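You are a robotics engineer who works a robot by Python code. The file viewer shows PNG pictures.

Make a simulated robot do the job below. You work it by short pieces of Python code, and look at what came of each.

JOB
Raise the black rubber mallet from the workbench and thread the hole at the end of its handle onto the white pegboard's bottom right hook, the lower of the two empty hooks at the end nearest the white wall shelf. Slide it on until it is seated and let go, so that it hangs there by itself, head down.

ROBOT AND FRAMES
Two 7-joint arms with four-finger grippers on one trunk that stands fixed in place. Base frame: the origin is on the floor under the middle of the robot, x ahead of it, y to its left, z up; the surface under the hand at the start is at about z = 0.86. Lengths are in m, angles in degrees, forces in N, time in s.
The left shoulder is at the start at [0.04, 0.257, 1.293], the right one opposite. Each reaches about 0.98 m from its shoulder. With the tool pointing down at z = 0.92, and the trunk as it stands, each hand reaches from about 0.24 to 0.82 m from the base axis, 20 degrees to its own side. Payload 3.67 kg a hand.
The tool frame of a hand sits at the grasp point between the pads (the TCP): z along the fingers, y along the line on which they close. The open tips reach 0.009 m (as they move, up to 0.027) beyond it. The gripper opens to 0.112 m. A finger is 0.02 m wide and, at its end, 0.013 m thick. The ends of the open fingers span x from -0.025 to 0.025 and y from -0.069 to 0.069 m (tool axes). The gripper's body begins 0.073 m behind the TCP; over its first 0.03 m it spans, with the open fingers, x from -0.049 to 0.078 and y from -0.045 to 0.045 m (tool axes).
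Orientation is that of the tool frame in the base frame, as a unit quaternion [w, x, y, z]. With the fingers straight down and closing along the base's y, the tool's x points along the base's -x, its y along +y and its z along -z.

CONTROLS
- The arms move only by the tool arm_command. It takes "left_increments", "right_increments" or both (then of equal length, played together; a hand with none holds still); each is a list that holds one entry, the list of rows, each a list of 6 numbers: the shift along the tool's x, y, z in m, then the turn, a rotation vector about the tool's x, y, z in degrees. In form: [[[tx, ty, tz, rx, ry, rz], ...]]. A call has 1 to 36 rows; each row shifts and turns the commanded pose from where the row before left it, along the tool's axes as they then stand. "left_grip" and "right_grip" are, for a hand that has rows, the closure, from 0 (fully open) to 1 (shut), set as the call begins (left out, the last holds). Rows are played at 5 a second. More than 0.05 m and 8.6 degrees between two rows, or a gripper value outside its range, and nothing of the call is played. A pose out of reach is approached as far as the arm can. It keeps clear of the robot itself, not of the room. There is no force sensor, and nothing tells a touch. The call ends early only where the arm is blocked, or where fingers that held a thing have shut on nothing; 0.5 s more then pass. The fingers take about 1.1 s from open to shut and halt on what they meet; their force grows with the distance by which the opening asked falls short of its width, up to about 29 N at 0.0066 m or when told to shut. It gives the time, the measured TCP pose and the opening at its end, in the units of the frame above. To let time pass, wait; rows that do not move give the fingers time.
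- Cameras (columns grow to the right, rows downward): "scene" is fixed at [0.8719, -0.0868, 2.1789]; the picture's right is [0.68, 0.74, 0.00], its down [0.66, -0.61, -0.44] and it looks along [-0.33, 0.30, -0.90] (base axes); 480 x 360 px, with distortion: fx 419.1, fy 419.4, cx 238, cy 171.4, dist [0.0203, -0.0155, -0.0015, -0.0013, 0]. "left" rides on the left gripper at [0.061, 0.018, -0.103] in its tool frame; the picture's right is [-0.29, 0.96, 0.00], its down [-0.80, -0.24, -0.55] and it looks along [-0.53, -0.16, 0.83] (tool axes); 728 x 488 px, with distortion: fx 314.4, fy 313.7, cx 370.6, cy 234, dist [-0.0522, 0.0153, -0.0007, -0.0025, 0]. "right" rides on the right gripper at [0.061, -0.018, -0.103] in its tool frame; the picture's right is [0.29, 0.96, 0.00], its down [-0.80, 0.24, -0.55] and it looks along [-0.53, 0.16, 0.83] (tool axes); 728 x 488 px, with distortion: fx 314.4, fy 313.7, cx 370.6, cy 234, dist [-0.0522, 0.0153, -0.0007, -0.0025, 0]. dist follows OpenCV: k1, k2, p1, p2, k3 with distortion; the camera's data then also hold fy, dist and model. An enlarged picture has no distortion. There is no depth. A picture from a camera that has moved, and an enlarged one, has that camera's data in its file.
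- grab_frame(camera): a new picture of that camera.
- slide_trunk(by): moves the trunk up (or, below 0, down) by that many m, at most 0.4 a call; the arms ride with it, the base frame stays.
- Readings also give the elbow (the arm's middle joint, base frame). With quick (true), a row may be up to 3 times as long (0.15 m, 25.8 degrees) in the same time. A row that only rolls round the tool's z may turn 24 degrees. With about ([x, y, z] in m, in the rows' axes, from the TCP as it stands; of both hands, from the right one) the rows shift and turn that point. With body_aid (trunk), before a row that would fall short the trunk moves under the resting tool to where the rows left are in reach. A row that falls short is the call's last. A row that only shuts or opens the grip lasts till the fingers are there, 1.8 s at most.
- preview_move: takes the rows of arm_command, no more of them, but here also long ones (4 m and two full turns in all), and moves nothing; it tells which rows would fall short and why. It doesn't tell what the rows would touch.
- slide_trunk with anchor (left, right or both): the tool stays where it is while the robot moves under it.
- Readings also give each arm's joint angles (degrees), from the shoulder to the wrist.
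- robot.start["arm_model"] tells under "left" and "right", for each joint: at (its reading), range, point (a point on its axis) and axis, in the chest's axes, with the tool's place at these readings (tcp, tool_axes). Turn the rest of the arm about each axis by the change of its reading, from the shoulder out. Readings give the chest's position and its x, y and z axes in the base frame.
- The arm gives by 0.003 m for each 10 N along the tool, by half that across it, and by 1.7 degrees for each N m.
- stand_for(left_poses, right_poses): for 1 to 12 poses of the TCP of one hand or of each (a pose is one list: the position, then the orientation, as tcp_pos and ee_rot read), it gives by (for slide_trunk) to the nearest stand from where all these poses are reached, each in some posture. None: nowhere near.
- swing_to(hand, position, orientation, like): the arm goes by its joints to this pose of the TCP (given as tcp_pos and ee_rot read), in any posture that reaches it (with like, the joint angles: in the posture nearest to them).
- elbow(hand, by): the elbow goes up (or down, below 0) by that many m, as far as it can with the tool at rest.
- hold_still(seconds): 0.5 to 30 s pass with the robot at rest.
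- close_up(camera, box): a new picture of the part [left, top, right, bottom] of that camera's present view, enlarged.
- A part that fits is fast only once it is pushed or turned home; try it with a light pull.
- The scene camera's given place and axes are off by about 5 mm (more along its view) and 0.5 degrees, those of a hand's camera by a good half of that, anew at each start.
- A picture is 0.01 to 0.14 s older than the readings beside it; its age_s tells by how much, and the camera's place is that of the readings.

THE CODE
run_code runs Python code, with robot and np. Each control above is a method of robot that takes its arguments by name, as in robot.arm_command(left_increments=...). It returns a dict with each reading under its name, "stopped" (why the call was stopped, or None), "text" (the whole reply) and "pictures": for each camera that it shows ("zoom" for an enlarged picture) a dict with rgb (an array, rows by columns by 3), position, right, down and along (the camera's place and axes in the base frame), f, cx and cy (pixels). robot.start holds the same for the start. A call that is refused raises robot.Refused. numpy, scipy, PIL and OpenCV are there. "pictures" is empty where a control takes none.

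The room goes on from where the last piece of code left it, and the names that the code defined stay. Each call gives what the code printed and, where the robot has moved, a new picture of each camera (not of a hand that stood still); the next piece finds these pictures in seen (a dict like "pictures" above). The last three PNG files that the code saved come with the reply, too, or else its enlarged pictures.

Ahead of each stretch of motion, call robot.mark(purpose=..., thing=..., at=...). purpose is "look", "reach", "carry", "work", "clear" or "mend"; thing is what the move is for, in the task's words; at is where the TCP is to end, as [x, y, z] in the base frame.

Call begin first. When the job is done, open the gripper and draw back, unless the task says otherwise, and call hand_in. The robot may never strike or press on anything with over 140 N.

Request:
begin()

```text
The code runs in /workdir/runs/start0.
clock: 0.0
left_tcp_pos: [0.3963, 0.3185, 1.5497]
left_ee_rot: [0.0, -0.001, 1.0, -0.001]
left_gripper_width: 0.1121
left_joint angles: [-1.5, 141.0, 37.5, 85.0, 145.2, -115.3, 27.6]
left_elbow: [0.0734, 0.4604, 1.5801]
right_tcp_pos: [0.3491, -0.0422, 1.6053]
right_ee_rot: [0.0, -0.001, 1.0, 0.001]
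right_gripper_width: 0.1119
right_joint angles: [168.2, 14.5, -118.2, 70.6, -19.2, 115.1, -127.0]
right_elbow: [0.1239, -0.317, 1.6323]
trunk travel left (down, up): [-0.414, 0.1]
chest position: [0.0026, 0.0013, 1.2924]
chest axes: [[1.0, 0.0004, -0.0029], [-0.0004, 1.0, -0.0011], [0.0029, 0.0011, 1.0]]
at 0 s; pictures: scene, right, left
```

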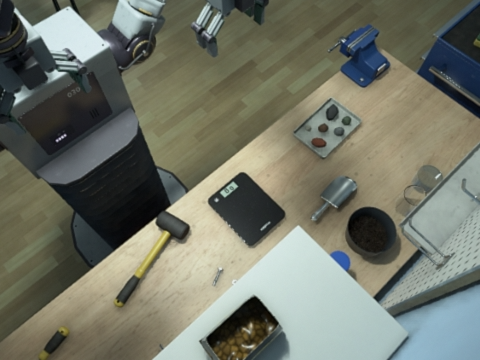

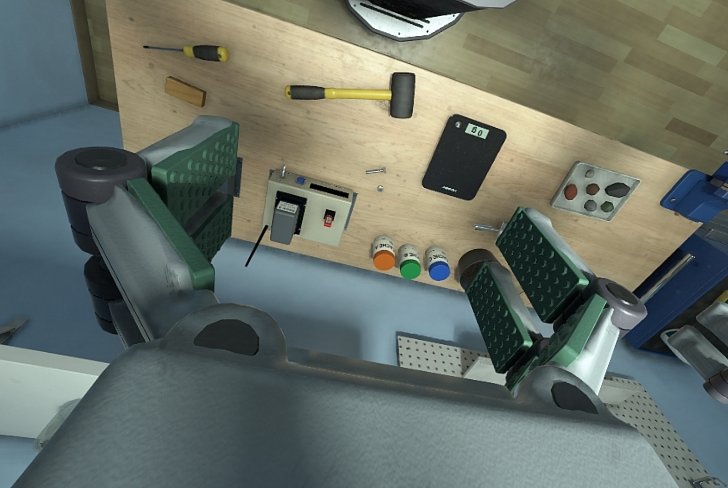

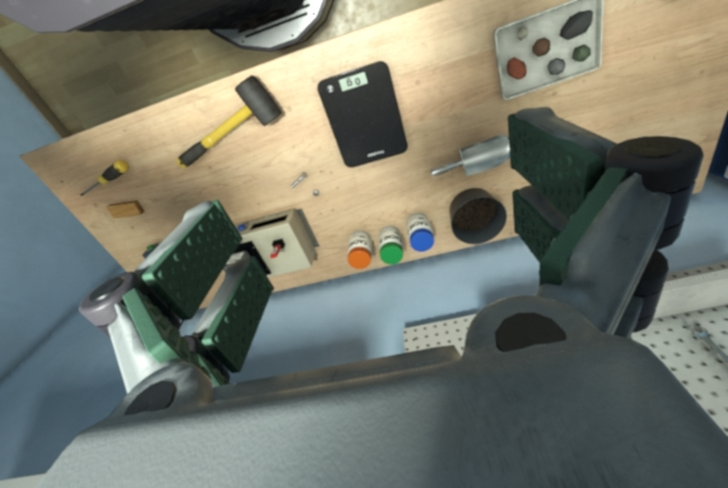

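```python
from PIL import Image
import cv2, json
print(robot.start.keys())
print(robot.start['arm_model'])
for k,p in robot.start['pictures'].items():
    print(k,{a:b for a,b in p.items() if a!='rgb'})
def save(p,name,scale=1):
    im=Image.fromarray(np.asarray(p['rgb']).astype(np.uint8))
    if scale!=1: im=im.resize((int(im.width*scale),int(im.height*scale)),Image.LANCZOS)
    im.save(name)
save(robot.start['pictures']['scene'],'s0.png',3)
z1=robot.close_up(camera='scene',box=[95,195,215,315])
print({a:b for a,b in z1['pictures']['zoom'].items() if a!='rgb'}, z1['pictures']['zoom']['rgb'].shape)
save(z1['pictures']['zoom'],'z1.png')
z2=robot.close_up(camera='scene',box=[360,150,480,330])
save(z2['pictures']['zoom'],'z2.png')
```

```text
dict_keys(['stopped', 'text', 'clock', 'left_tcp_pos', 'left_ee_rot', 'left_gripper_width', 'left_joint angles', 'left_elbow', 'right_tcp_pos', 'right_ee_rot', 'right_gripper_width', 'right_joint angles', 'right_elbow', 'trunk travel left (down, up)', 'chest position', 'chest axes', 'pictures', 'arm_model'])
{'left': {'at': [-1.49, 141.02, 37.55, 85.03, 145.24, -115.26, 27.55], 'range': [[-66.0, 170.0], [-23.0, 147.0], [-147.0, 147.0], [2.0, 144.0], [-164.0, 164.0], [-115.0, 115.0], [-172.0, 172.0]], 'point': [[0.0363, 0.1797, 0.0012], [0.0363, 0.2551, 0.0013], [0.0382, 0.3214, 0.0833], [0.0685, 0.4606, 0.2865], [0.1691, 0.4287, 0.3655], [0.3865, 0.3152, 0.4825], [0.3868, 0.3152, 0.4275]], 'axis': [[0.0, -1.0, -0.0011], [0.9997, 0.0, -0.0231], [-0.018, -0.6282, -0.7778], [0.5977, 0.6169, -0.512], [-0.8, 0.4179, -0.4305], [-0.4617, -0.887, -0.0032], [-0.0051, -0.0009, 1.0]], 'slides': [False, False, False, False, False, False, False], 'tcp': [0.3876, 0.3154, 0.261], 'tool_axes': [[-1.0, -0.001, -0.0051], [-0.001, 1.0, 0.0009], [0.0051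, 0.0009, -1.0]]}, 'right': {'at': [168.2, 14.55, -118.16, 70.59, -19.25, 115.15, -127.05], 'range': [[-66.0, 170.0], [-23.0, 147.0], [-147.0, 147.0], [2.0, 144.0], [-164.0, 164.0], [-115.0, 115.0], [-172.0, 172.0]], 'point': [[0.0363, -0.1825, 0.0008], [0.0363, -0.258, 0.0007], [0.0569, -0.2846, 0.1007], [0.1213, -0.319, 0.3378], [0.1912, -0.2437, 0.4205], [0.3387, -0.0479, 0.5375], [0.339, -0.0477, 0.4825]], 'axis': [[0.0, -1.0, -0.0011], [0.9795, 0.0002, -0.2016], [0.1952, -0.2523, 0.9478], [-0.8397, 0.4564, 0.2944], [0.5429, 0.7209, 0.4307], [-0.7979, 0.6028, -0.0033], [0.0065, 0.0031, -1.0]], 'slides': [False, False, False, False, False, False, False], 'tcp': [0.3401, -0.0472, 0.316], 'tool_axes': [[-1.0, 0.0004, -0.0065], [0.0004, 1.0, 0.0031], [0.0065, 0.0031, -1.0]]}}
scene {'position': array([ 0.8719, -0.0868,  2.1789]), 'right': array([0.6753, 0.7375, 0.    ]), 'down': array([ 0.6617, -0.6059, -0.4416]), 'along': array([-0.3257,  0.2982, -0.8972]), 'f': 419.1, 'cx': 238.0, 'cy': 171.4, 'fy': 419.4, 'dist': array([ 0.0203, -0.0155, -0.0015, -0.0013,  0.    ]), 'model': 'radial', 'age_s': 0.075}
right {'position': array([ 0.2895, -0.0621,  1.7088]), 'right': array([-0.2878,  0.9577,  0.0012]), 'down': array([0.7962, 0.2386, 0.556 ]), 'along': array([ 0.5322,  0.1609, -0.8312]), 'f': 314.4, 'cx': 370.6, 'cy': 234.0, 'fy': 313.7, 'dist': array([-0.0522,  0.0153, -0.0007, -0.0025,  0.    ]), 'model': 'radial', 'age_s': 0.078}
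left {'position': array([0.3341, 0.3377, 1.6522]), 'right': array([ 0.2853,  0.9584, -0.0015]), 'down': array([ 0.7982, -0.2368,  0.5539]), 'along': array([ 0.5305, -0.1593, -0.8325]), 'f': 314.4, 'cx': 370.6, 'cy': 234.0, 'fy': 313.7, 'dist': array([-0.0522,  0.0153, -0.0007, -0.0025,  0.    ]), 'model': 'radial', 'age_s': 0.099}
{'position': array([ 0.8719, -0.0868,  2.1789]), 'right': array([0.6753, 0.7375, 0.    ]), 'down': array([ 0.6617, -0.6059, -0.4416]), 'along': array([-0.3257,  0.2982, -0.8972]), 'f': 1253.6, 'cx': 487.3, 'cy': -70.6, 'age_s': 0.075} (358, 480, 3)
at 0 s; pictures: s0.png, z1.png, z2.png
```

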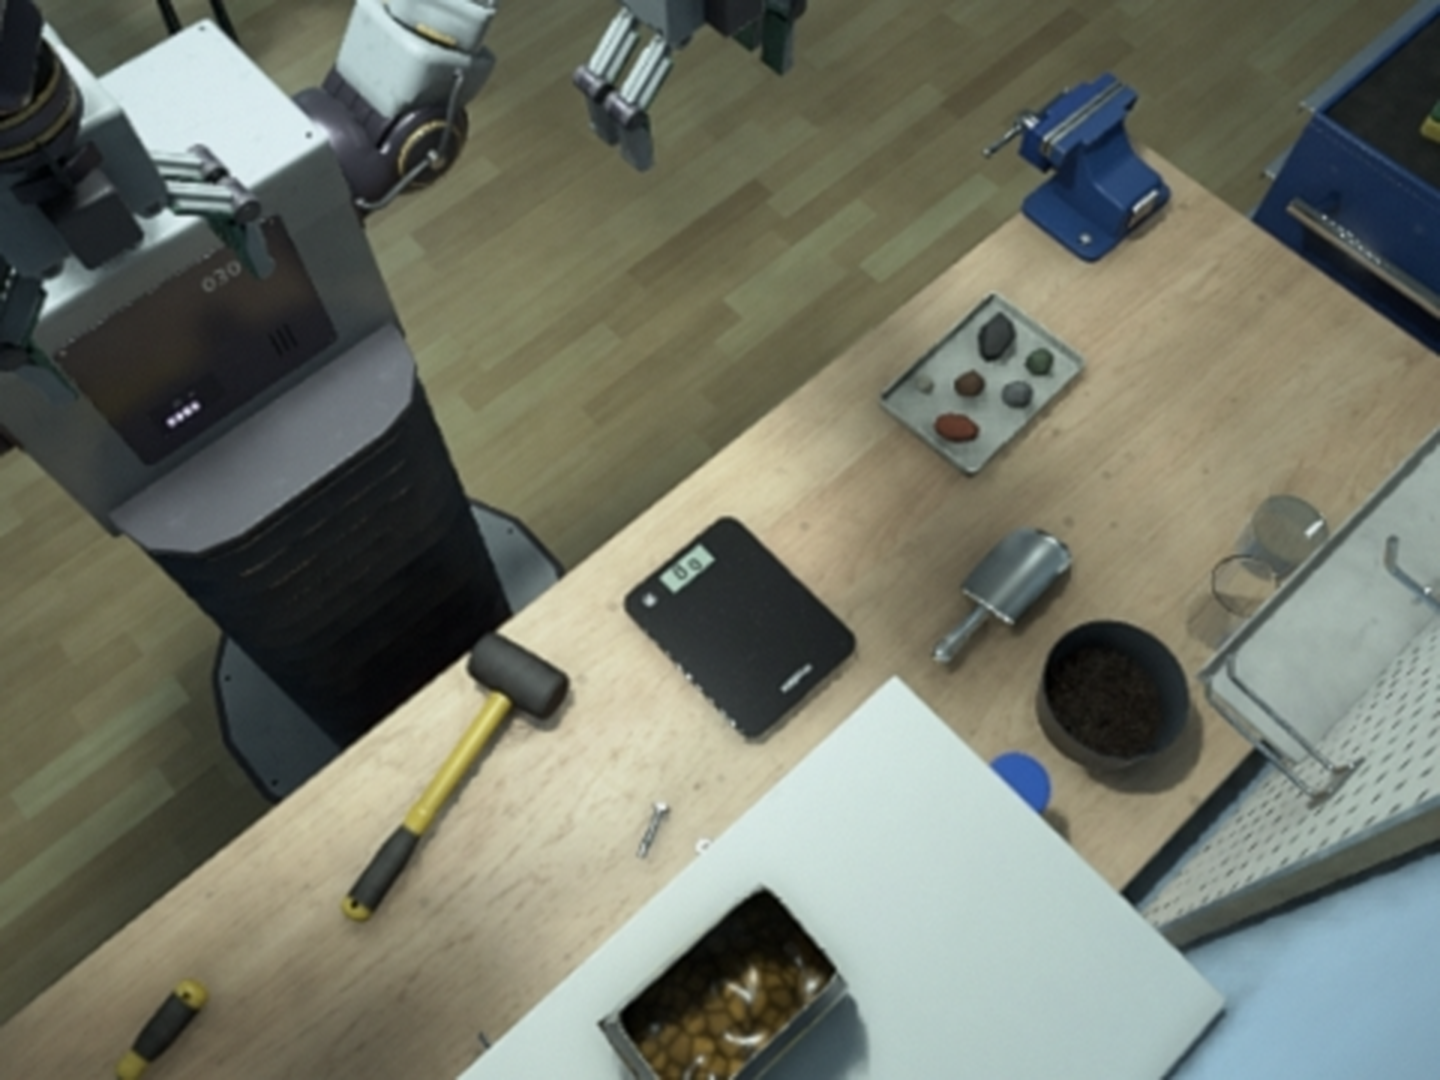

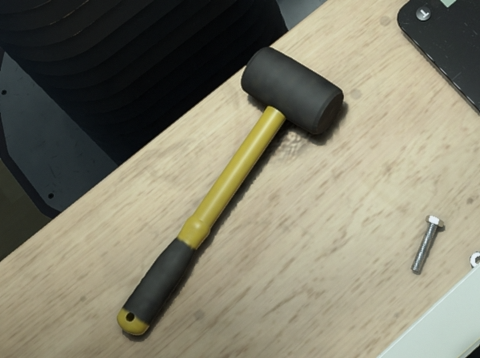

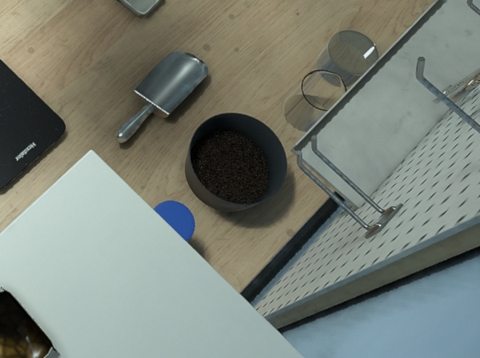

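```python
def zoom(cam,box,name,scale=2):
    r=robot.close_up(camera=cam,box=box)
    p=r['pictures']['zoom']; save(p,name,scale); return p
zA=zoom('scene',[385,205,465,275],'zA.png',2.5)
zB=zoom('scene',[90,265,170,325],'zB.png',2.5)
zC=zoom('scene',[130,200,210,260],'zC.png',2.5)
for z in (zA,zB,zC): print({a:b for a,b in z.items() if a!='rgb'}, z['rgb'].shape)
```

```text
{'position': array([ 0.8719, -0.0868,  2.1789]), 'right': array([0.6753, 0.7375, 0.    ]), 'down': array([ 0.6617, -0.6059, -0.4416]), 'along': array([-0.3257,  0.2982, -0.8972]), 'f': 2148.8, 'cx': -717.1, 'cy': -172.3, 'age_s': 0.075} (358, 480, 3)
{'position': array([ 0.8719, -0.0868,  2.1789]), 'right': array([0.6753, 0.7375, 0.    ]), 'down': array([ 0.6617, -0.6059, -0.4416]), 'along': array([-0.3257,  0.2982, -0.8972]), 'f': 2505.4, 'cx': 883.0, 'cy': -557.8, 'age_s': 0.075} (358, 480, 3)
{'position': array([ 0.8719, -0.0868,  2.1789]), 'right': array([0.6753, 0.7375, 0.    ]), 'down': array([ 0.6617, -0.6059, -0.4416]), 'along': array([-0.3257,  0.2982, -0.8972]), 'f': 2505.4, 'cx': 645.6, 'cy': -170.9, 'age_s': 0.075} (358, 480, 3)
at 0 s; pictures: zA.png, zB.png, zC.png
```

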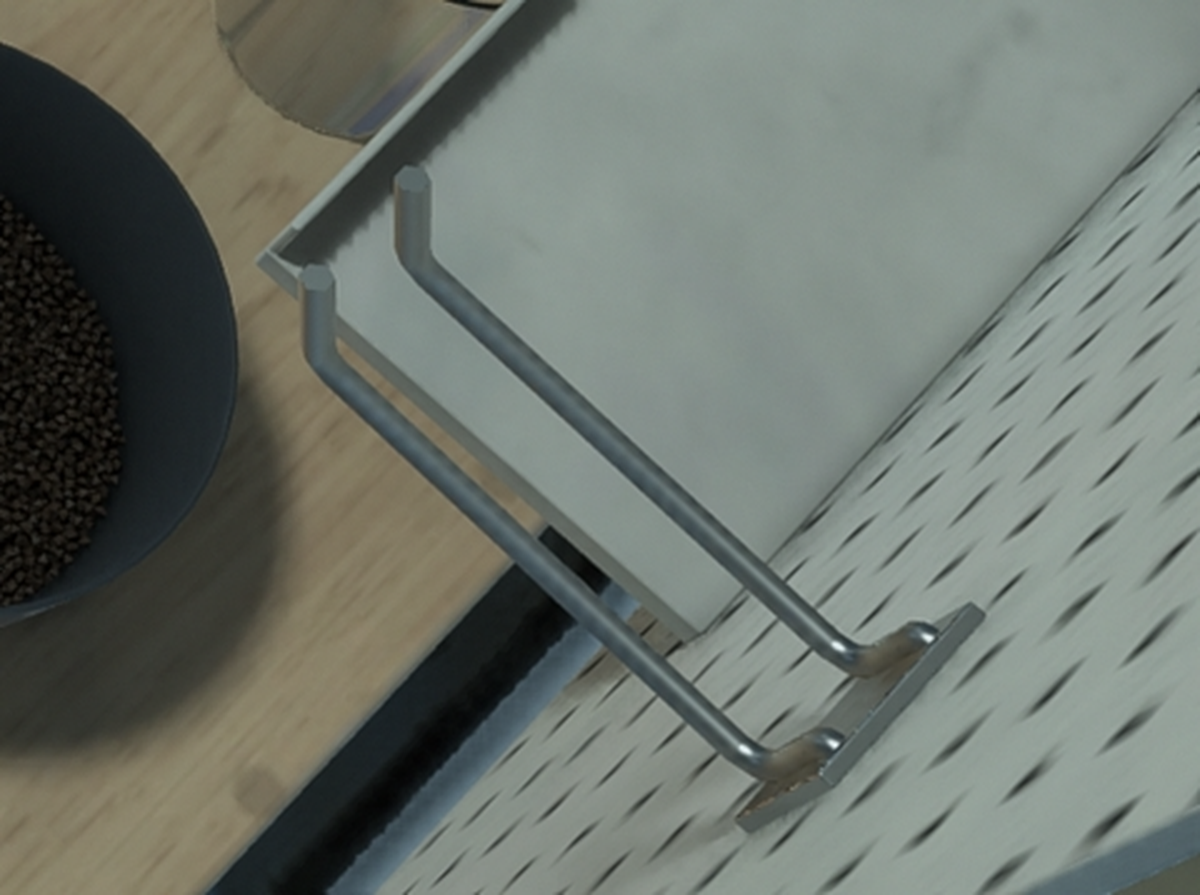

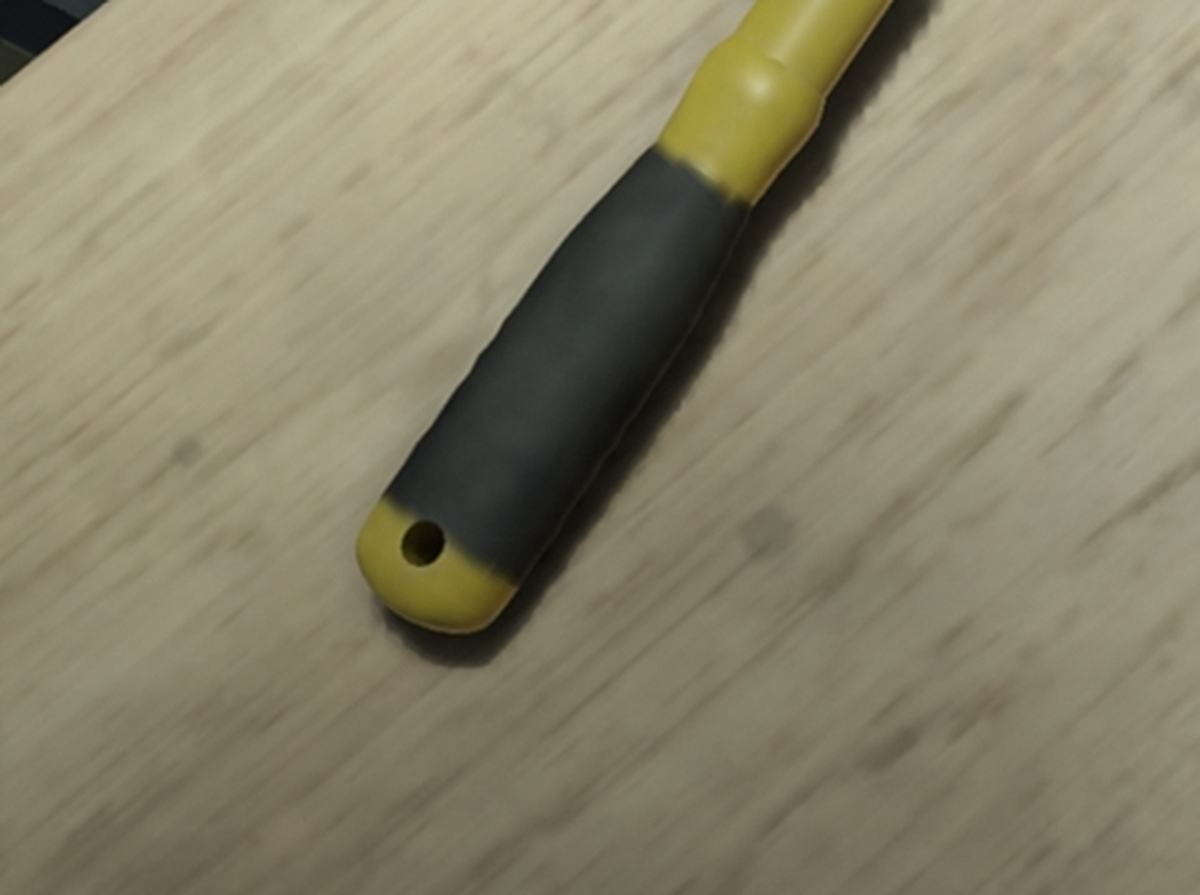

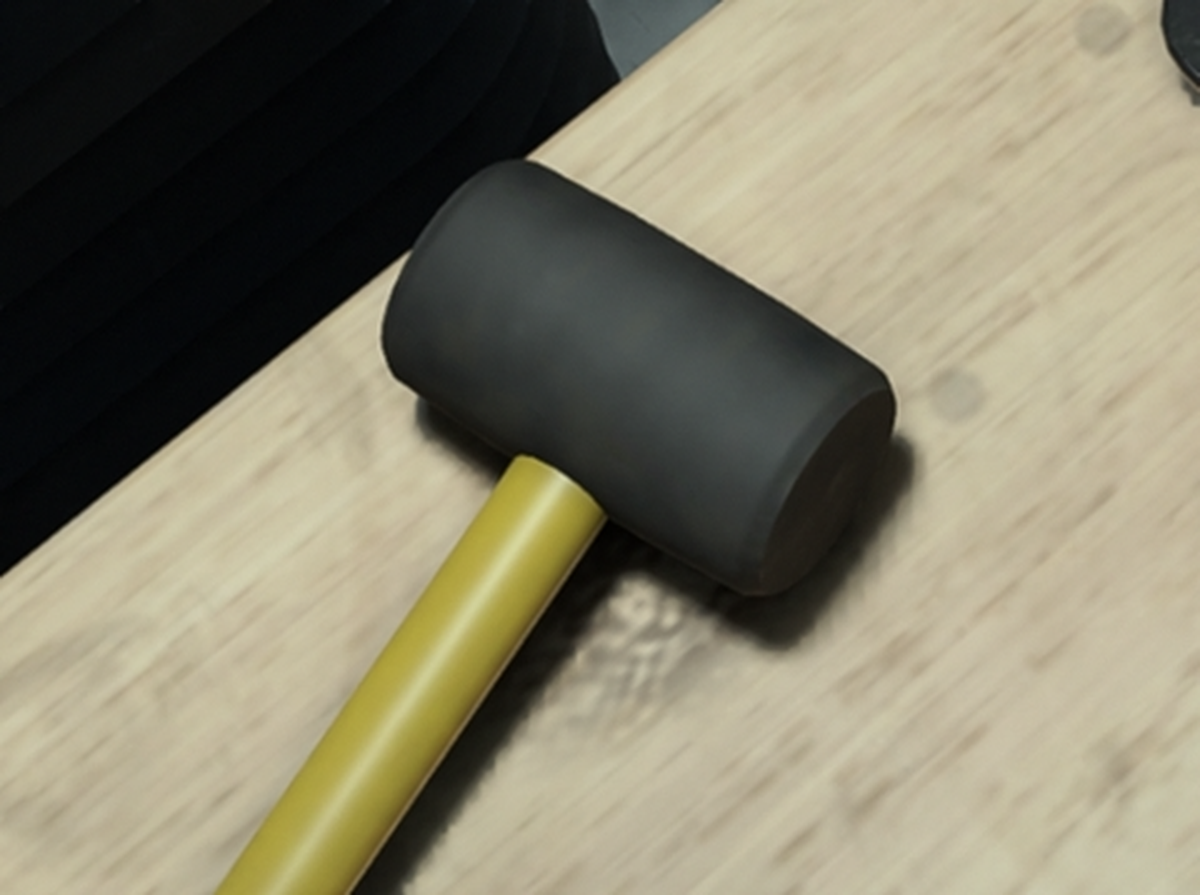

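```python
zD=zoom('right',[380,300,728,488],'zD.png',1.6)
zE=zoom('left',[390,250,728,488],'zE.png',1.6)
zF=zoom('right',[275,50,425,140],'zF.png',1.6)
for z in (zD,zE,zF): print({a:b for a,b in z.items() if a!='rgb'}, z['rgb'].shape)
```

```text
{'position': array([ 0.2895, -0.0621,  1.7088]), 'right': array([-0.2878,  0.9577,  0.0012]), 'down': array([0.7962, 0.2386, 0.556 ]), 'along': array([ 0.5322,  0.1609, -0.8312]), 'f': 620.6, 'cx': -18.8, 'cy': -50.2, 'age_s': 0.078} (485, 728, 3)
{'position': array([0.3341, 0.3377, 1.6522]), 'right': array([ 0.2853,  0.9584, -0.0015]), 'down': array([ 0.7982, -0.2368,  0.5539]), 'along': array([ 0.5305, -0.1593, -0.8325]), 'f': 605.5, 'cx': -18.9, 'cy': -31.0, 'age_s': 0.099} (485, 728, 3)
{'position': array([ 0.2895, -0.0621,  1.7088]), 'right': array([-0.2878,  0.9577,  0.0012]), 'down': array([0.7962, 0.2386, 0.556 ]), 'along': array([ 0.5322,  0.1609, -0.8312]), 'f': 1497.9, 'cx': 462.3, 'cy': 915.1, 'age_s': 0.078} (485, 728, 3)
at 0 s; pictures: zD.png, zE.png, zF.png
```

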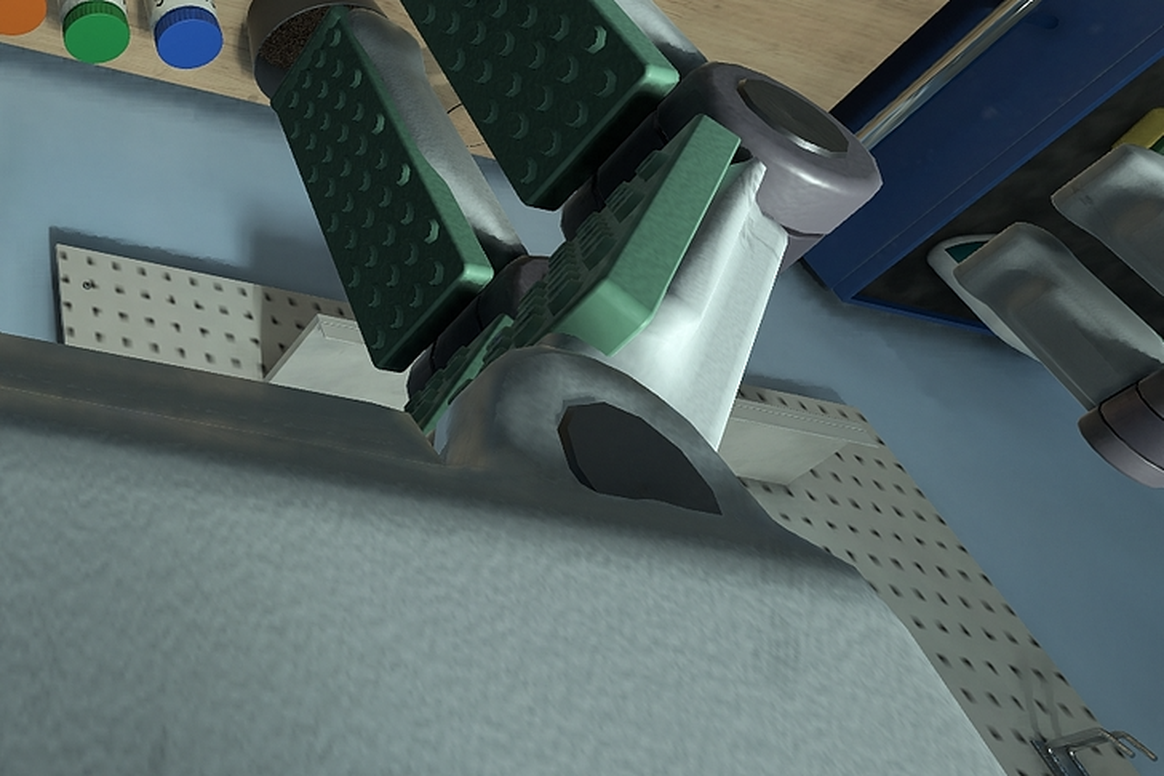

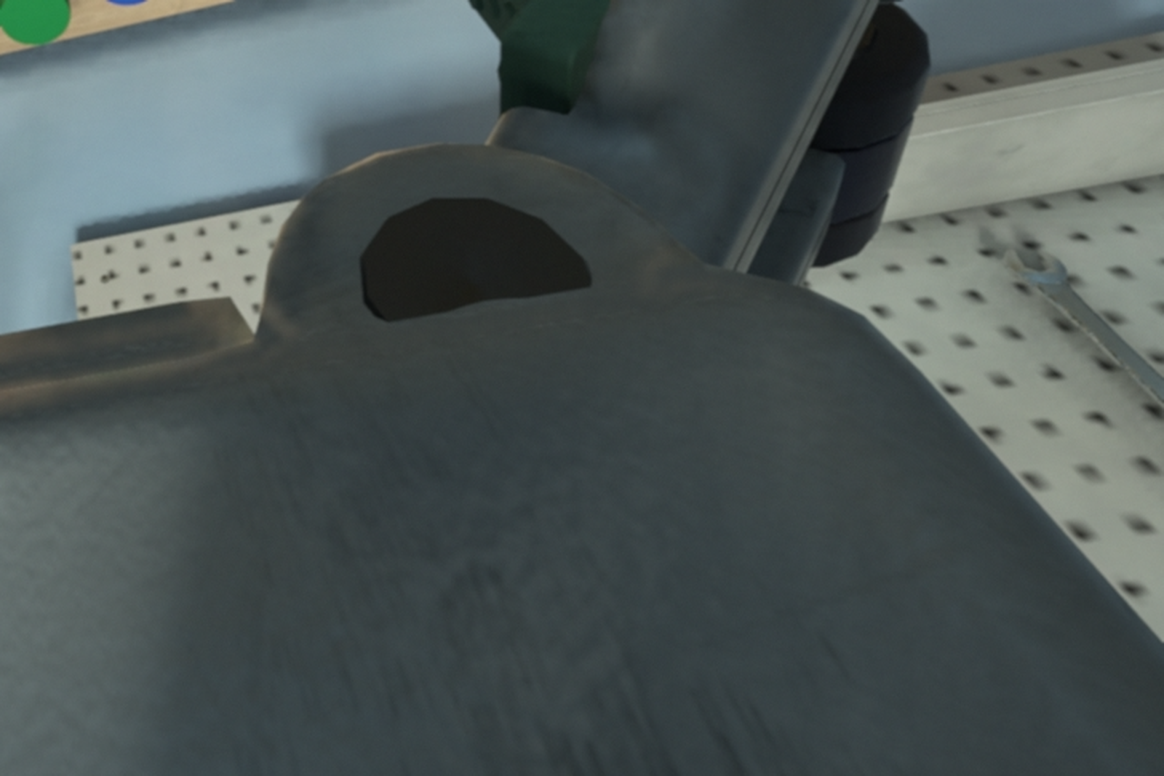

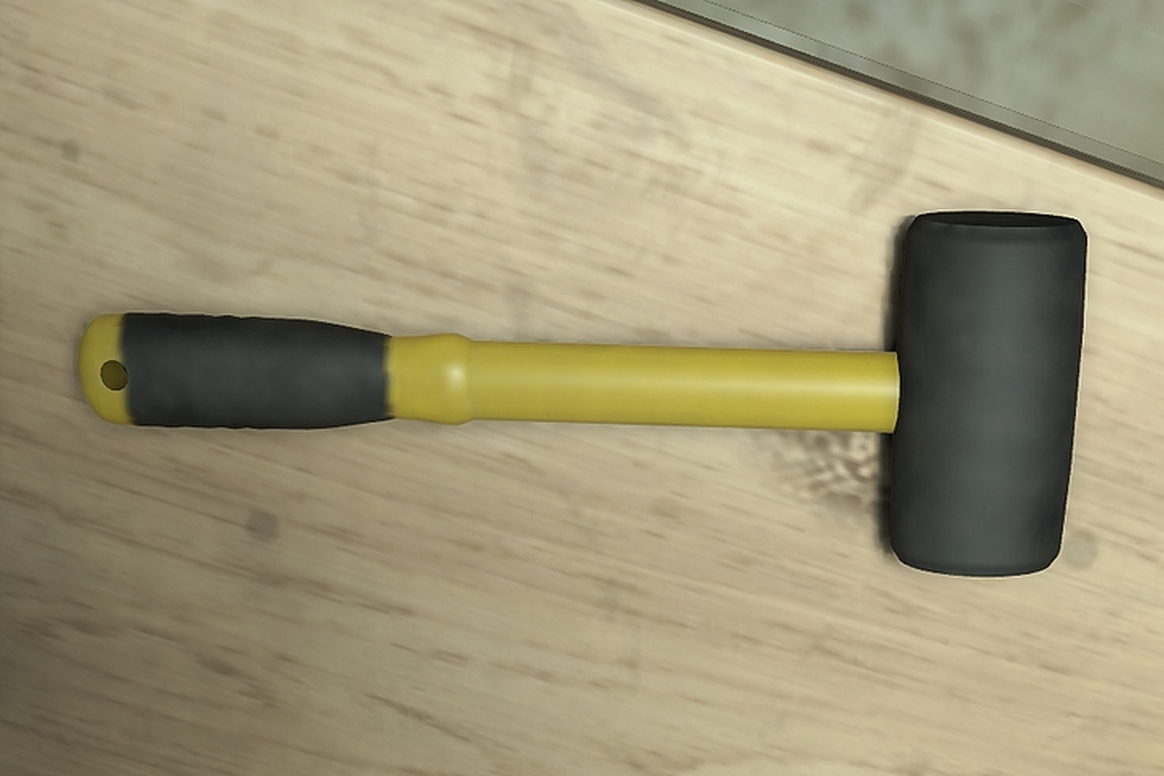

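```python
from scipy.spatial.transform import Rotation as Rot
np.set_printoptions(precision=4,suppress=True)
def ray(p,u,v,scale=1):
    u=(u+0.5)/scale-0.5; v=(v+0.5)/scale-0.5
    f=p['f']; fy=p.get('fy',f)
    if 'dist' in p and p['dist'] is not None:
        K=np.array([[f,0,p['cx']],[0,fy,p['cy']],[0,0,1]],float)
        x,y=cv2.undistortPoints(np.array([[[u,v]]],float),K,np.array(p['dist'],float))[0,0]
    else:
        x=(u-p['cx'])/f; y=(v-p['cy'])/fy
    d=np.array(p['along'])+x*np.array(p['right'])+y*np.array(p['down'])
    return np.array(p['position'],float),d/np.linalg.norm(d)
def proj(p,X,scale=1):
    X=np.atleast_2d(X)-np.array(p['position'])
    c=np.stack([X@np.array(p['right']),X@np.array(p['down']),X@np.array(p['along'])],1)
    f=p['f']; fy=p.get('fy',f)
    K=np.array([[f,0,p['cx']],[0,fy,p['cy']],[0,0,1]],float)
    d=np.array(p['dist'],float) if 'dist' in p else np.zeros(5)
    uv=cv2.projectPoints(c,np.zeros(3),np.zeros(3),K,d)[0][:,0]
    return ((uv+0.5)*scale-0.5).squeeze()
def tri(rays):
    A=np.zeros((3,3));b=np.zeros(3)
    for o,d in rays:
        M=np.eye(3)-np.outer(d,d);A+=M;b+=M@o
    X=np.linalg.solve(A,b)
    res=[np.linalg.norm(np.cross(X-o,d)) for o,d in rays]
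    return X,np.array(res)
def onplane(r,axis,val):
    o,d=r; t=(val-o[axis])/d[axis]; return o+t*d
S0=robot.start['pictures']['scene'];R0=robot.start['pictures']['right'];L0=robot.start['pictures']['left']
print('hole',tri([ray(zB,423,543,2.5),ray(zF,113,375,1.6)]))
print('spot1',tri([ray(zB,768,531,2.5),ray(zF,261,525,1.6)]))
print('spot2',tri([ray(zB,187,451,2.5),ray(zF,70,151,1.6)]))
print('spot3',tri([ray(zC,957,395,2.5),ray(zF,1080,550,1.6)]))
print('pegboard corner',tri([ray(zD,57,244,1.6),ray(zE,72,244,1.6)]))
print('screw',tri([ray(zD,89,285,1.6),ray(zE,109,277,1.6)]))
zG=zoom('scene',[350,265,430,325],'zG.png',2.5)
zH=zoom('scene',[400,140,480,240],'zH.png',2.5)
zI=zoom('scene',[400,240,480,300],'zI.png',2.5)
```

```text
hole (array([ 0.4775, -0.2127,  0.8793]), array([0.001, 0.001]))
spot1 (array([ 0.5157, -0.1619,  0.8543]), array([0.0012, 0.0012]))
spot2 (array([ 0.4222, -0.24  ,  0.8546]), array([0.0007, 0.0007]))
spot3 (array([0.4428, 0.1076, 0.8556]), array([0.0014, 0.0014]))
pegboard corner (array([0.9875, 0.232 , 1.114 ]), array([0.0027, 0.0027]))
screw (array([0.9871, 0.259 , 1.1529]), array([0.0023, 0.0023]))
at 0 s; pictures: zG.png, zH.png, zI.png
```

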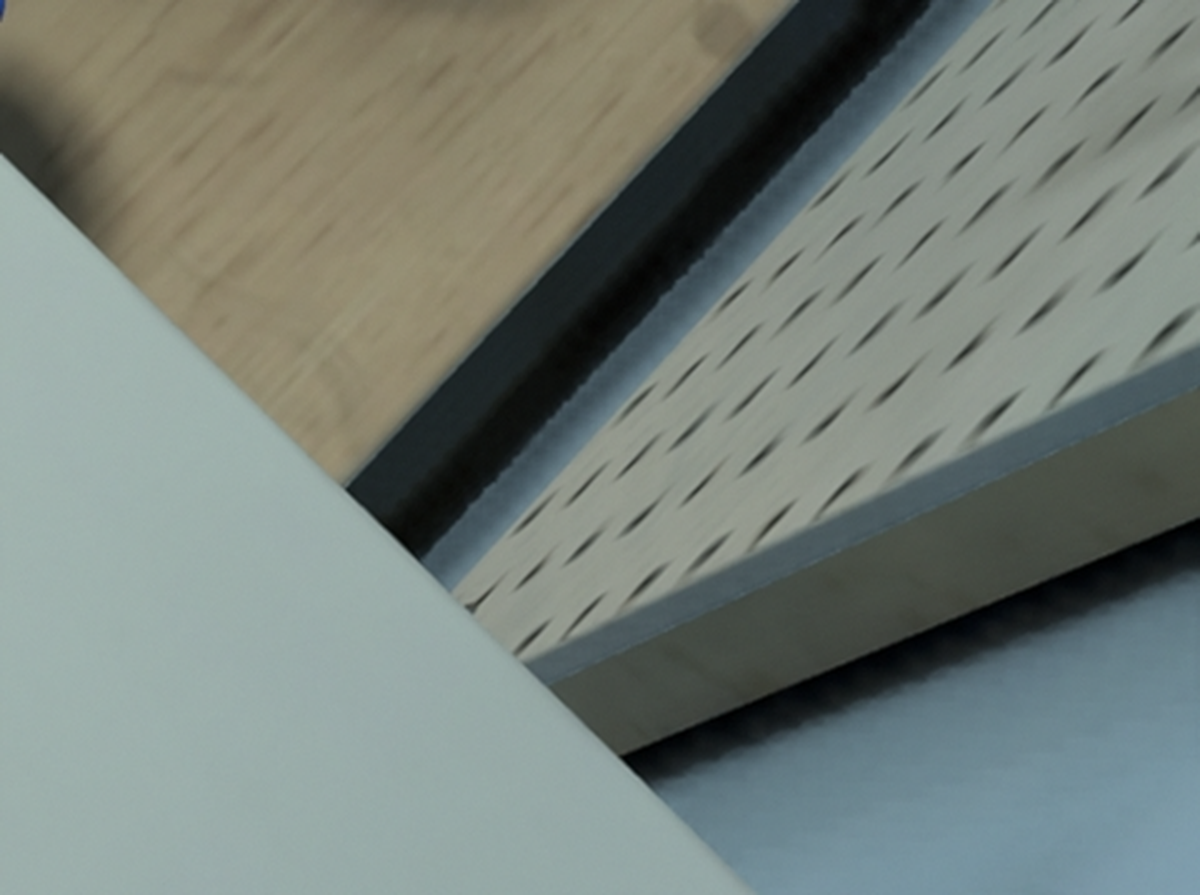

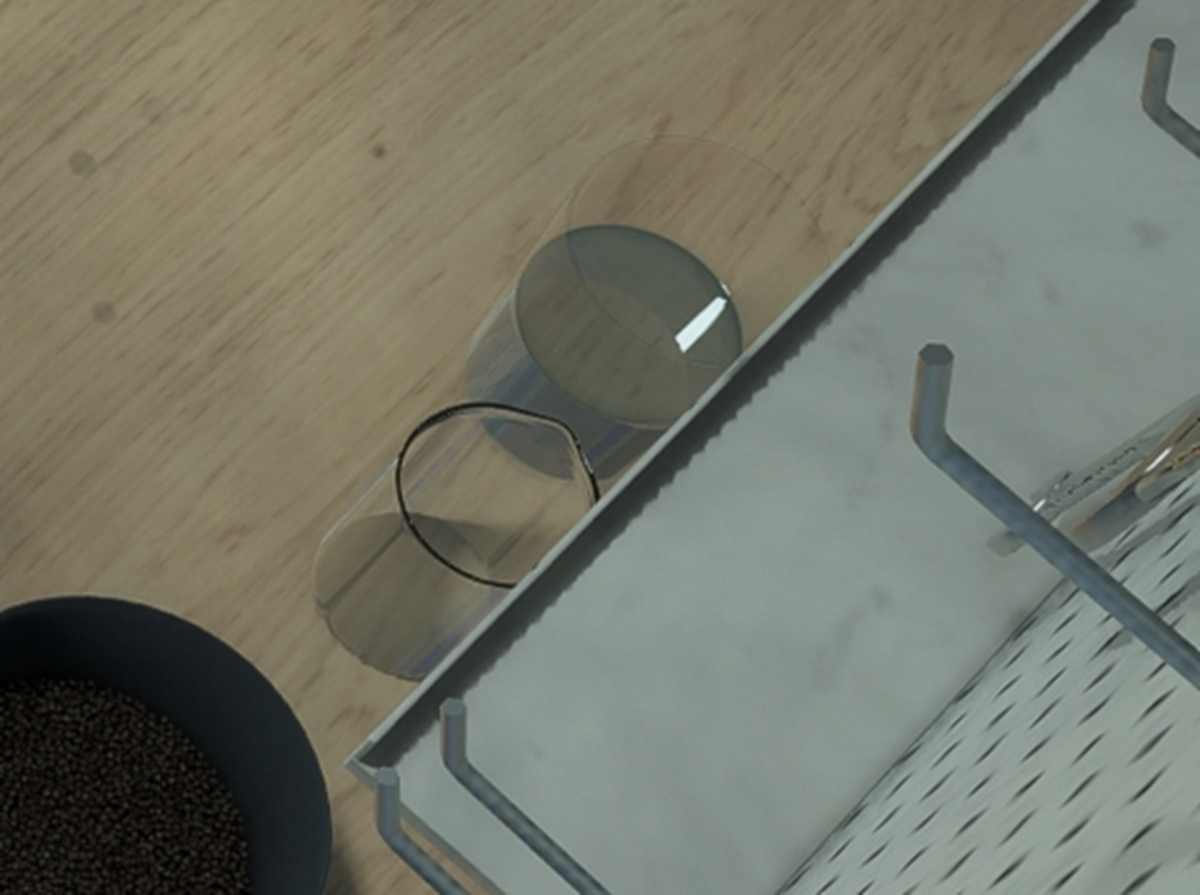

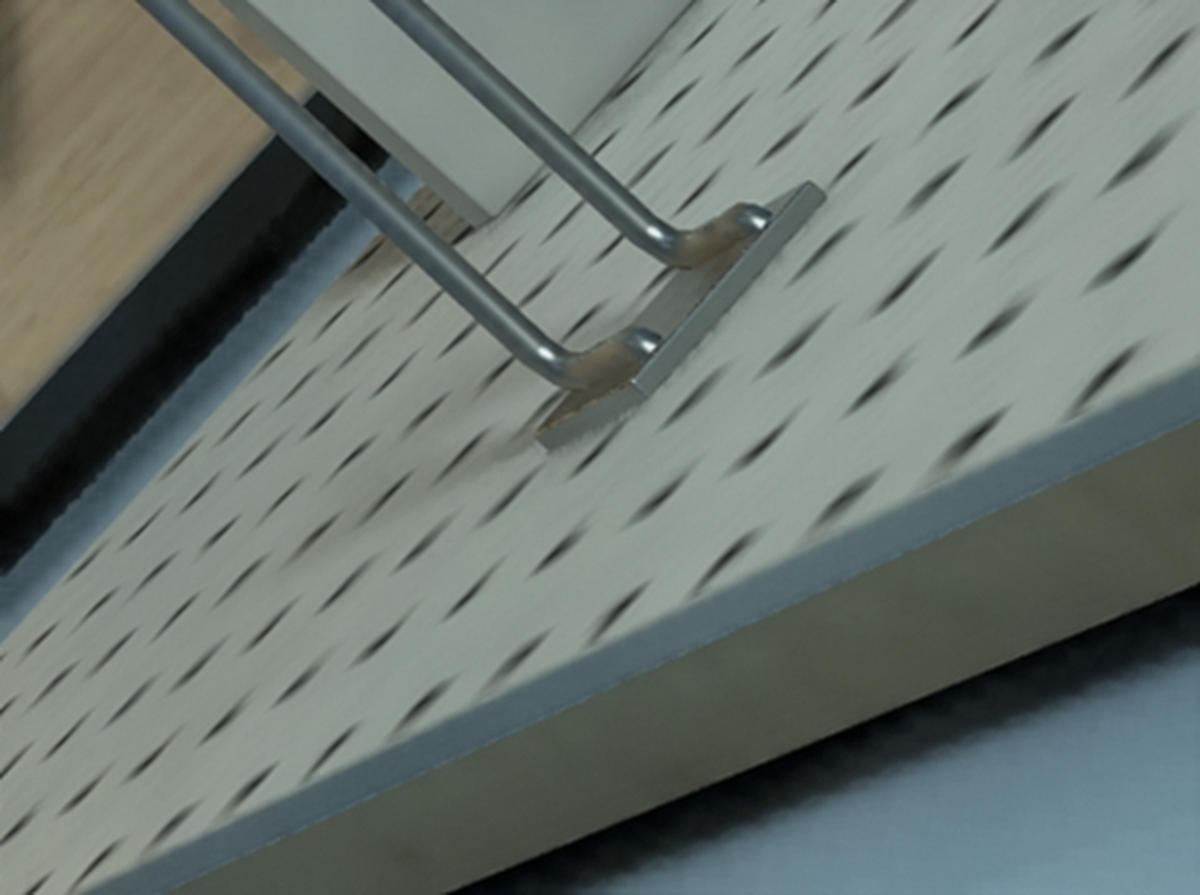

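```python
for xb in (0.98,0.985,0.99):
    print('xb',xb)
    for nm,(u,v) in dict(pl_top_r=(833,785),pl_top_l=(985,613),pl_bot_r=(748,833),tray_back=(700,638)).items():
        print(nm,onplane(ray(zA,u,v,2.5),0,xb))
    print('edge',onplane(ray(zG,525,662,2.5),0,xb),onplane(ray(zI,1199,362,2.5),0,xb), 'bottom',onplane(ray(zG,452,595,2.5),0,xb),onplane(ray(zG,990,0,2.5),0,xb))
# bends
for nm,(u,v) in dict(b1=(765,768),b2=(857,663)).items():
    print(nm,onplane(ray(zA,u,v,2.5),0,0.979))
```

```text
xb 0.98
pl_top_r [0.98   0.2794 1.4787]
pl_top_l [0.98   0.3131 1.4792]
pl_bot_r [0.98   0.2788 1.4535]
tray_back [0.98  0.385 1.285]
edge [0.98   0.2148 1.2993] [0.98   0.2167 1.6665] bottom [0.98   0.2526 1.1878] [0.98   0.3883 1.1852]
xb 0.985
pl_top_r [0.985  0.2964 1.4463]
pl_top_l [0.985  0.3316 1.4468]
pl_bot_r [0.985  0.2957 1.4199]
tray_back [0.985  0.4068 1.2436]
edge [0.985  0.2288 1.2586] [0.985  0.2307 1.6428] bottom [0.985  0.2683 1.1419] [0.985  0.4103 1.1393]
xb 0.99
pl_top_r [0.99   0.3133 1.414 ]
pl_top_l [0.99   0.3501 1.4145]
pl_bot_r [0.99   0.3126 1.3864]
tray_back [0.99   0.4286 1.2023]
edge [0.99   0.2427 1.2179] [0.99   0.2448 1.6191] bottom [0.99   0.284  1.0961] [0.99   0.4322 1.0933]
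b1 [0.979  0.2974 1.4347]
b2 [0.979  0.3196 1.4341]
at 0 s; pictures: none, as the robot has not moved
```

```python
for y,pts in ((0.2974,dict(base=(765,768),mid=(545,567),bend=(321,362),tip=(316,277))),(0.3196,dict(base=(857,663),mid=(636,464),bend=(414,261),tip=(412,179)))):
    P={k:onplane(ray(zA,*uv,2.5),1,y) for k,uv in pts.items()}
    print(P)
    d=P['tip']-P['bend']; e=P['bend']-P['base']
    print(np.linalg.norm(d),np.degrees(np.arctan2(d[2],-d[0])),np.linalg.norm(e),np.degrees(np.arctan2(e[2],-e[0])))
print('upper', [onplane(ray(zH,*uv,2.5),1,0.309) for uv in ((936,354),(928,440),(1199,668))])
# shelf
for xw in (1.0,1.01):
    c=onplane(ray(S0,1225,1005,3),0,xw); print('shelf back',c,'front',onplane(ray(S0,896,678,3),2,c[2]))
zJ=zoom('left',[165,60,300,180],'zJ.png',1.6)
zK=zoom('right',[0,310,200,488],'zK.png',1.6)
zL=zoom('right',[270,72,330,112],'zL.png',1.6)
```

```text
{'base': array([0.979 , 0.2974, 1.4348]), 'mid': array([0.9408, 0.2974, 1.4363]), 'bend': array([0.9008, 0.2974, 1.4379]), 'tip': array([0.8919, 0.2974, 1.4562])}
0.020325343716726656 64.0257023272732 0.07829139349726419 2.2599637261660086
{'base': array([0.979 , 0.3196, 1.4341]), 'mid': array([0.9405, 0.3196, 1.4356]), 'bend': array([0.9004, 0.3196, 1.4378]), 'tip': array([0.892 , 0.3196, 1.4554])}
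0.019540265521151345 64.57983524128699 0.07864774878277284 2.6512418428166797
upper [array([0.9013, 0.309 , 1.6544]), array([0.9101, 0.309 , 1.6364]), array([0.9604, 0.309 , 1.6339])]
shelf back [1.    0.139 1.511] front [0.772  0.1413 1.511 ]
shelf back [1.01   0.1566 1.4589] front [0.7642 0.1591 1.4589]
at 0 s; pictures: zJ.png, zK.png, zL.png
```

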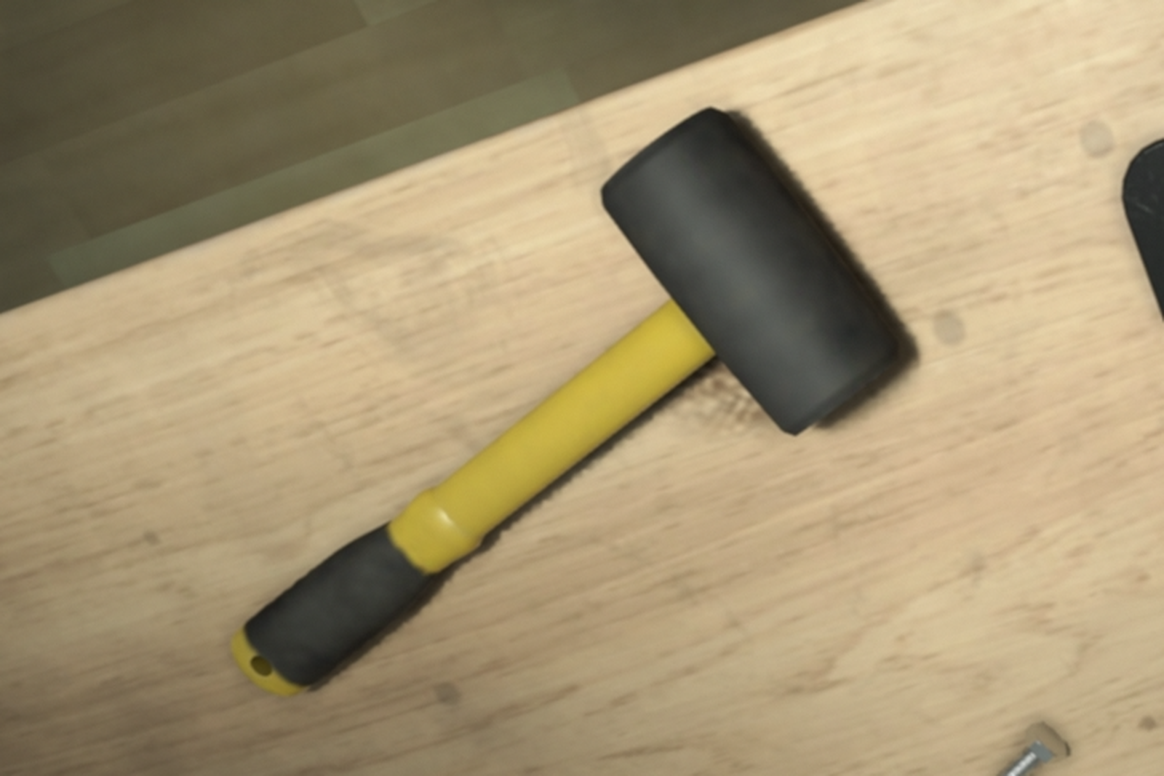

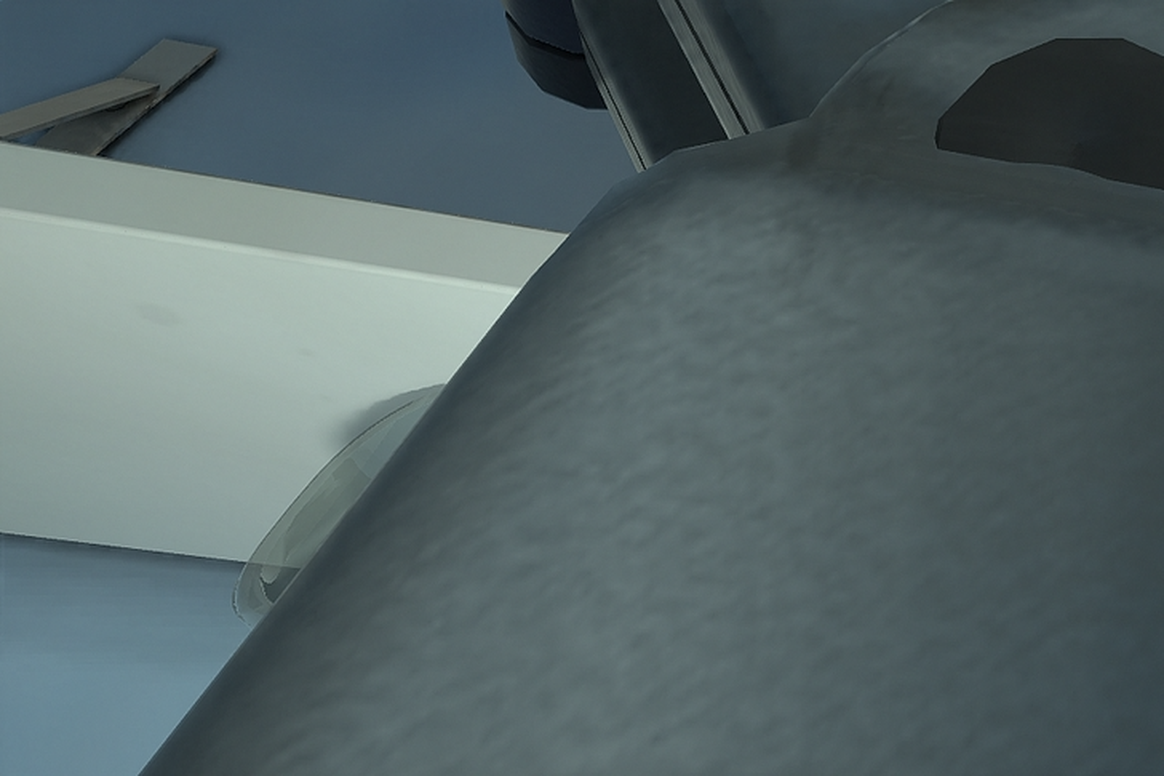

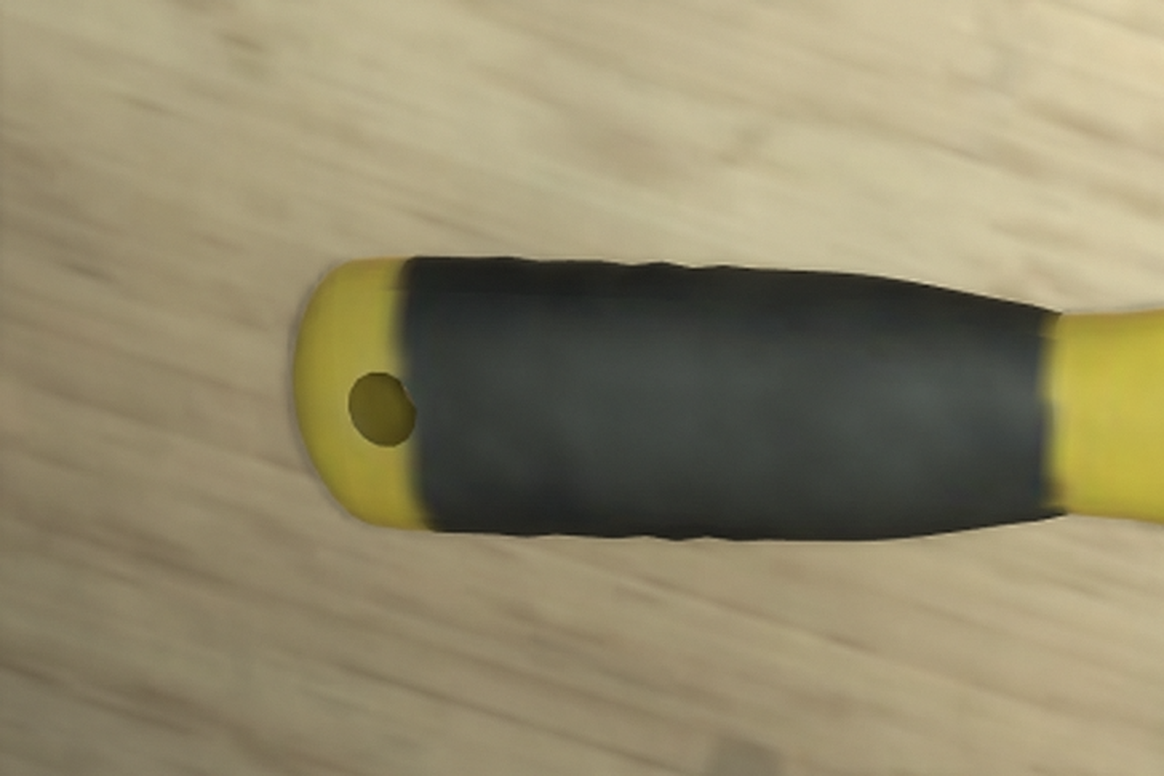

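```python
print('hole',tri([ray(zB,423,543,2.5),ray(zL,382,409,1.6),ray(zJ,261,665,1.6)]))
print('spot1',tri([ray(zB,768,531,2.5),ray(zF,261,525,1.6),ray(zJ,446,692,1.6)]))
print('spot3',tri([ray(zC,957,395,2.5),ray(zF,1080,550,1.6),ray(zJ,948,327,1.6)]))
# axis planes
def plane(p,a,b,s):
    o,d1=ray(p,*a,s);_,d2=ray(p,*b,s);n=np.cross(d1,d2);n/=np.linalg.norm(n);return n,n@o
pl=[plane(zF,(480,380.5),(890,392),1.6),plane(zC,(561,487),(284,894),2.5),plane(zJ,(692,329),(462,513),1.6)]
for y in (-0.21,-0.1,-0.02,0.05):
    A=np.array([[n[0],n[2]] for n,c in pl]);b=np.array([c-n[1]*y for n,c in pl])
    s=np.linalg.lstsq(A,b,rcond=None)[0];print(y,s,A@s-b)
for nm,uv,z in (('end',(80,368),0.868),('collar',(472,379),0.874),('neck',(897,392),0.882),('headc',(988,394),0.884),('h1',(1000,219),0.884),('h2',(975,570),0.884),('hs1',(895,394),0.884),('hs2',(1079,394),0.884),('w1',(700,346),0.88),('w2',(700,426),0.88),('g1',(125,313),0.868),('g2',(131,424),0.868)):
    print(nm,onplane(ray(zF,*uv,1.6),2,z))
AM=robot.start['arm_model']
def fk(hand,q):
    m=AM[hand];R=np.eye(3);t=np.zeros(3);pts=[]
    for i in range(7):
        a=np.array(m['axis'][i]);a=a/np.linalg.norm(a);p=np.array(m['point'][i])
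        pts.append(R@p+t)
        Ri=Rot.from_rotvec(a*np.radians(q[i]-m['at'][i])).as_matrix()
        t=R@(p-Ri@p)+t;R=R@Ri
    return R@np.array(m['tcp'])+t,R@np.array(m['tool_axes']).T,np.array(pts)
C0=np.array(robot.start['chest position']);CA=np.array(robot.start['chest axes']).T
p,R,_=fk('left',robot.start['left_joint angles']);print(C0+CA@p,CA@R)
```

```text
hole (array([ 0.4758, -0.2131,  0.8841]), array([0.0037, 0.0009, 0.0045]))
spot1 (array([ 0.5136, -0.1629,  0.8589]), array([0.0042, 0.0008, 0.0049]))
spot3 (array([0.4404, 0.1053, 0.8597]), array([0.0047, 0.0017, 0.006 ]))
-0.21 [0.4759 0.8611] [-0.002   0.0015 -0.0034]
-0.1 [0.4441 0.8699] [-0.0023  0.0017 -0.0039]
-0.02 [0.421  0.8764] [-0.0025  0.0018 -0.0043]
0.05 [0.4008 0.882 ] [-0.0027  0.002  -0.0046]
end [ 0.4809 -0.2262  0.868 ]
collar [ 0.4466 -0.1039  0.874 ]
neck [0.4097 0.0274 0.882 ]
headc [0.4017 0.0551 0.884 ]
h1 [0.3537 0.0416 0.884 ]
h2 [0.4538 0.0695 0.884 ]
hs1 [0.4102 0.0267 0.884 ]
hs2 [0.3933 0.0829 0.884 ]
w1 [ 0.4152 -0.0366  0.88  ]
w2 [ 0.4379 -0.03    0.88  ]
g1 [ 0.4606 -0.2148  0.868 ]
g2 [ 0.493  -0.2079  0.868 ]
[0.391  0.3177 1.5518] [[-1.     -0.0035  0.0015]
 [-0.0035  1.      0.    ]
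 [-0.0015  0.     -1.    ]]
at 0 s; pictures: none, as the robot has not moved
```

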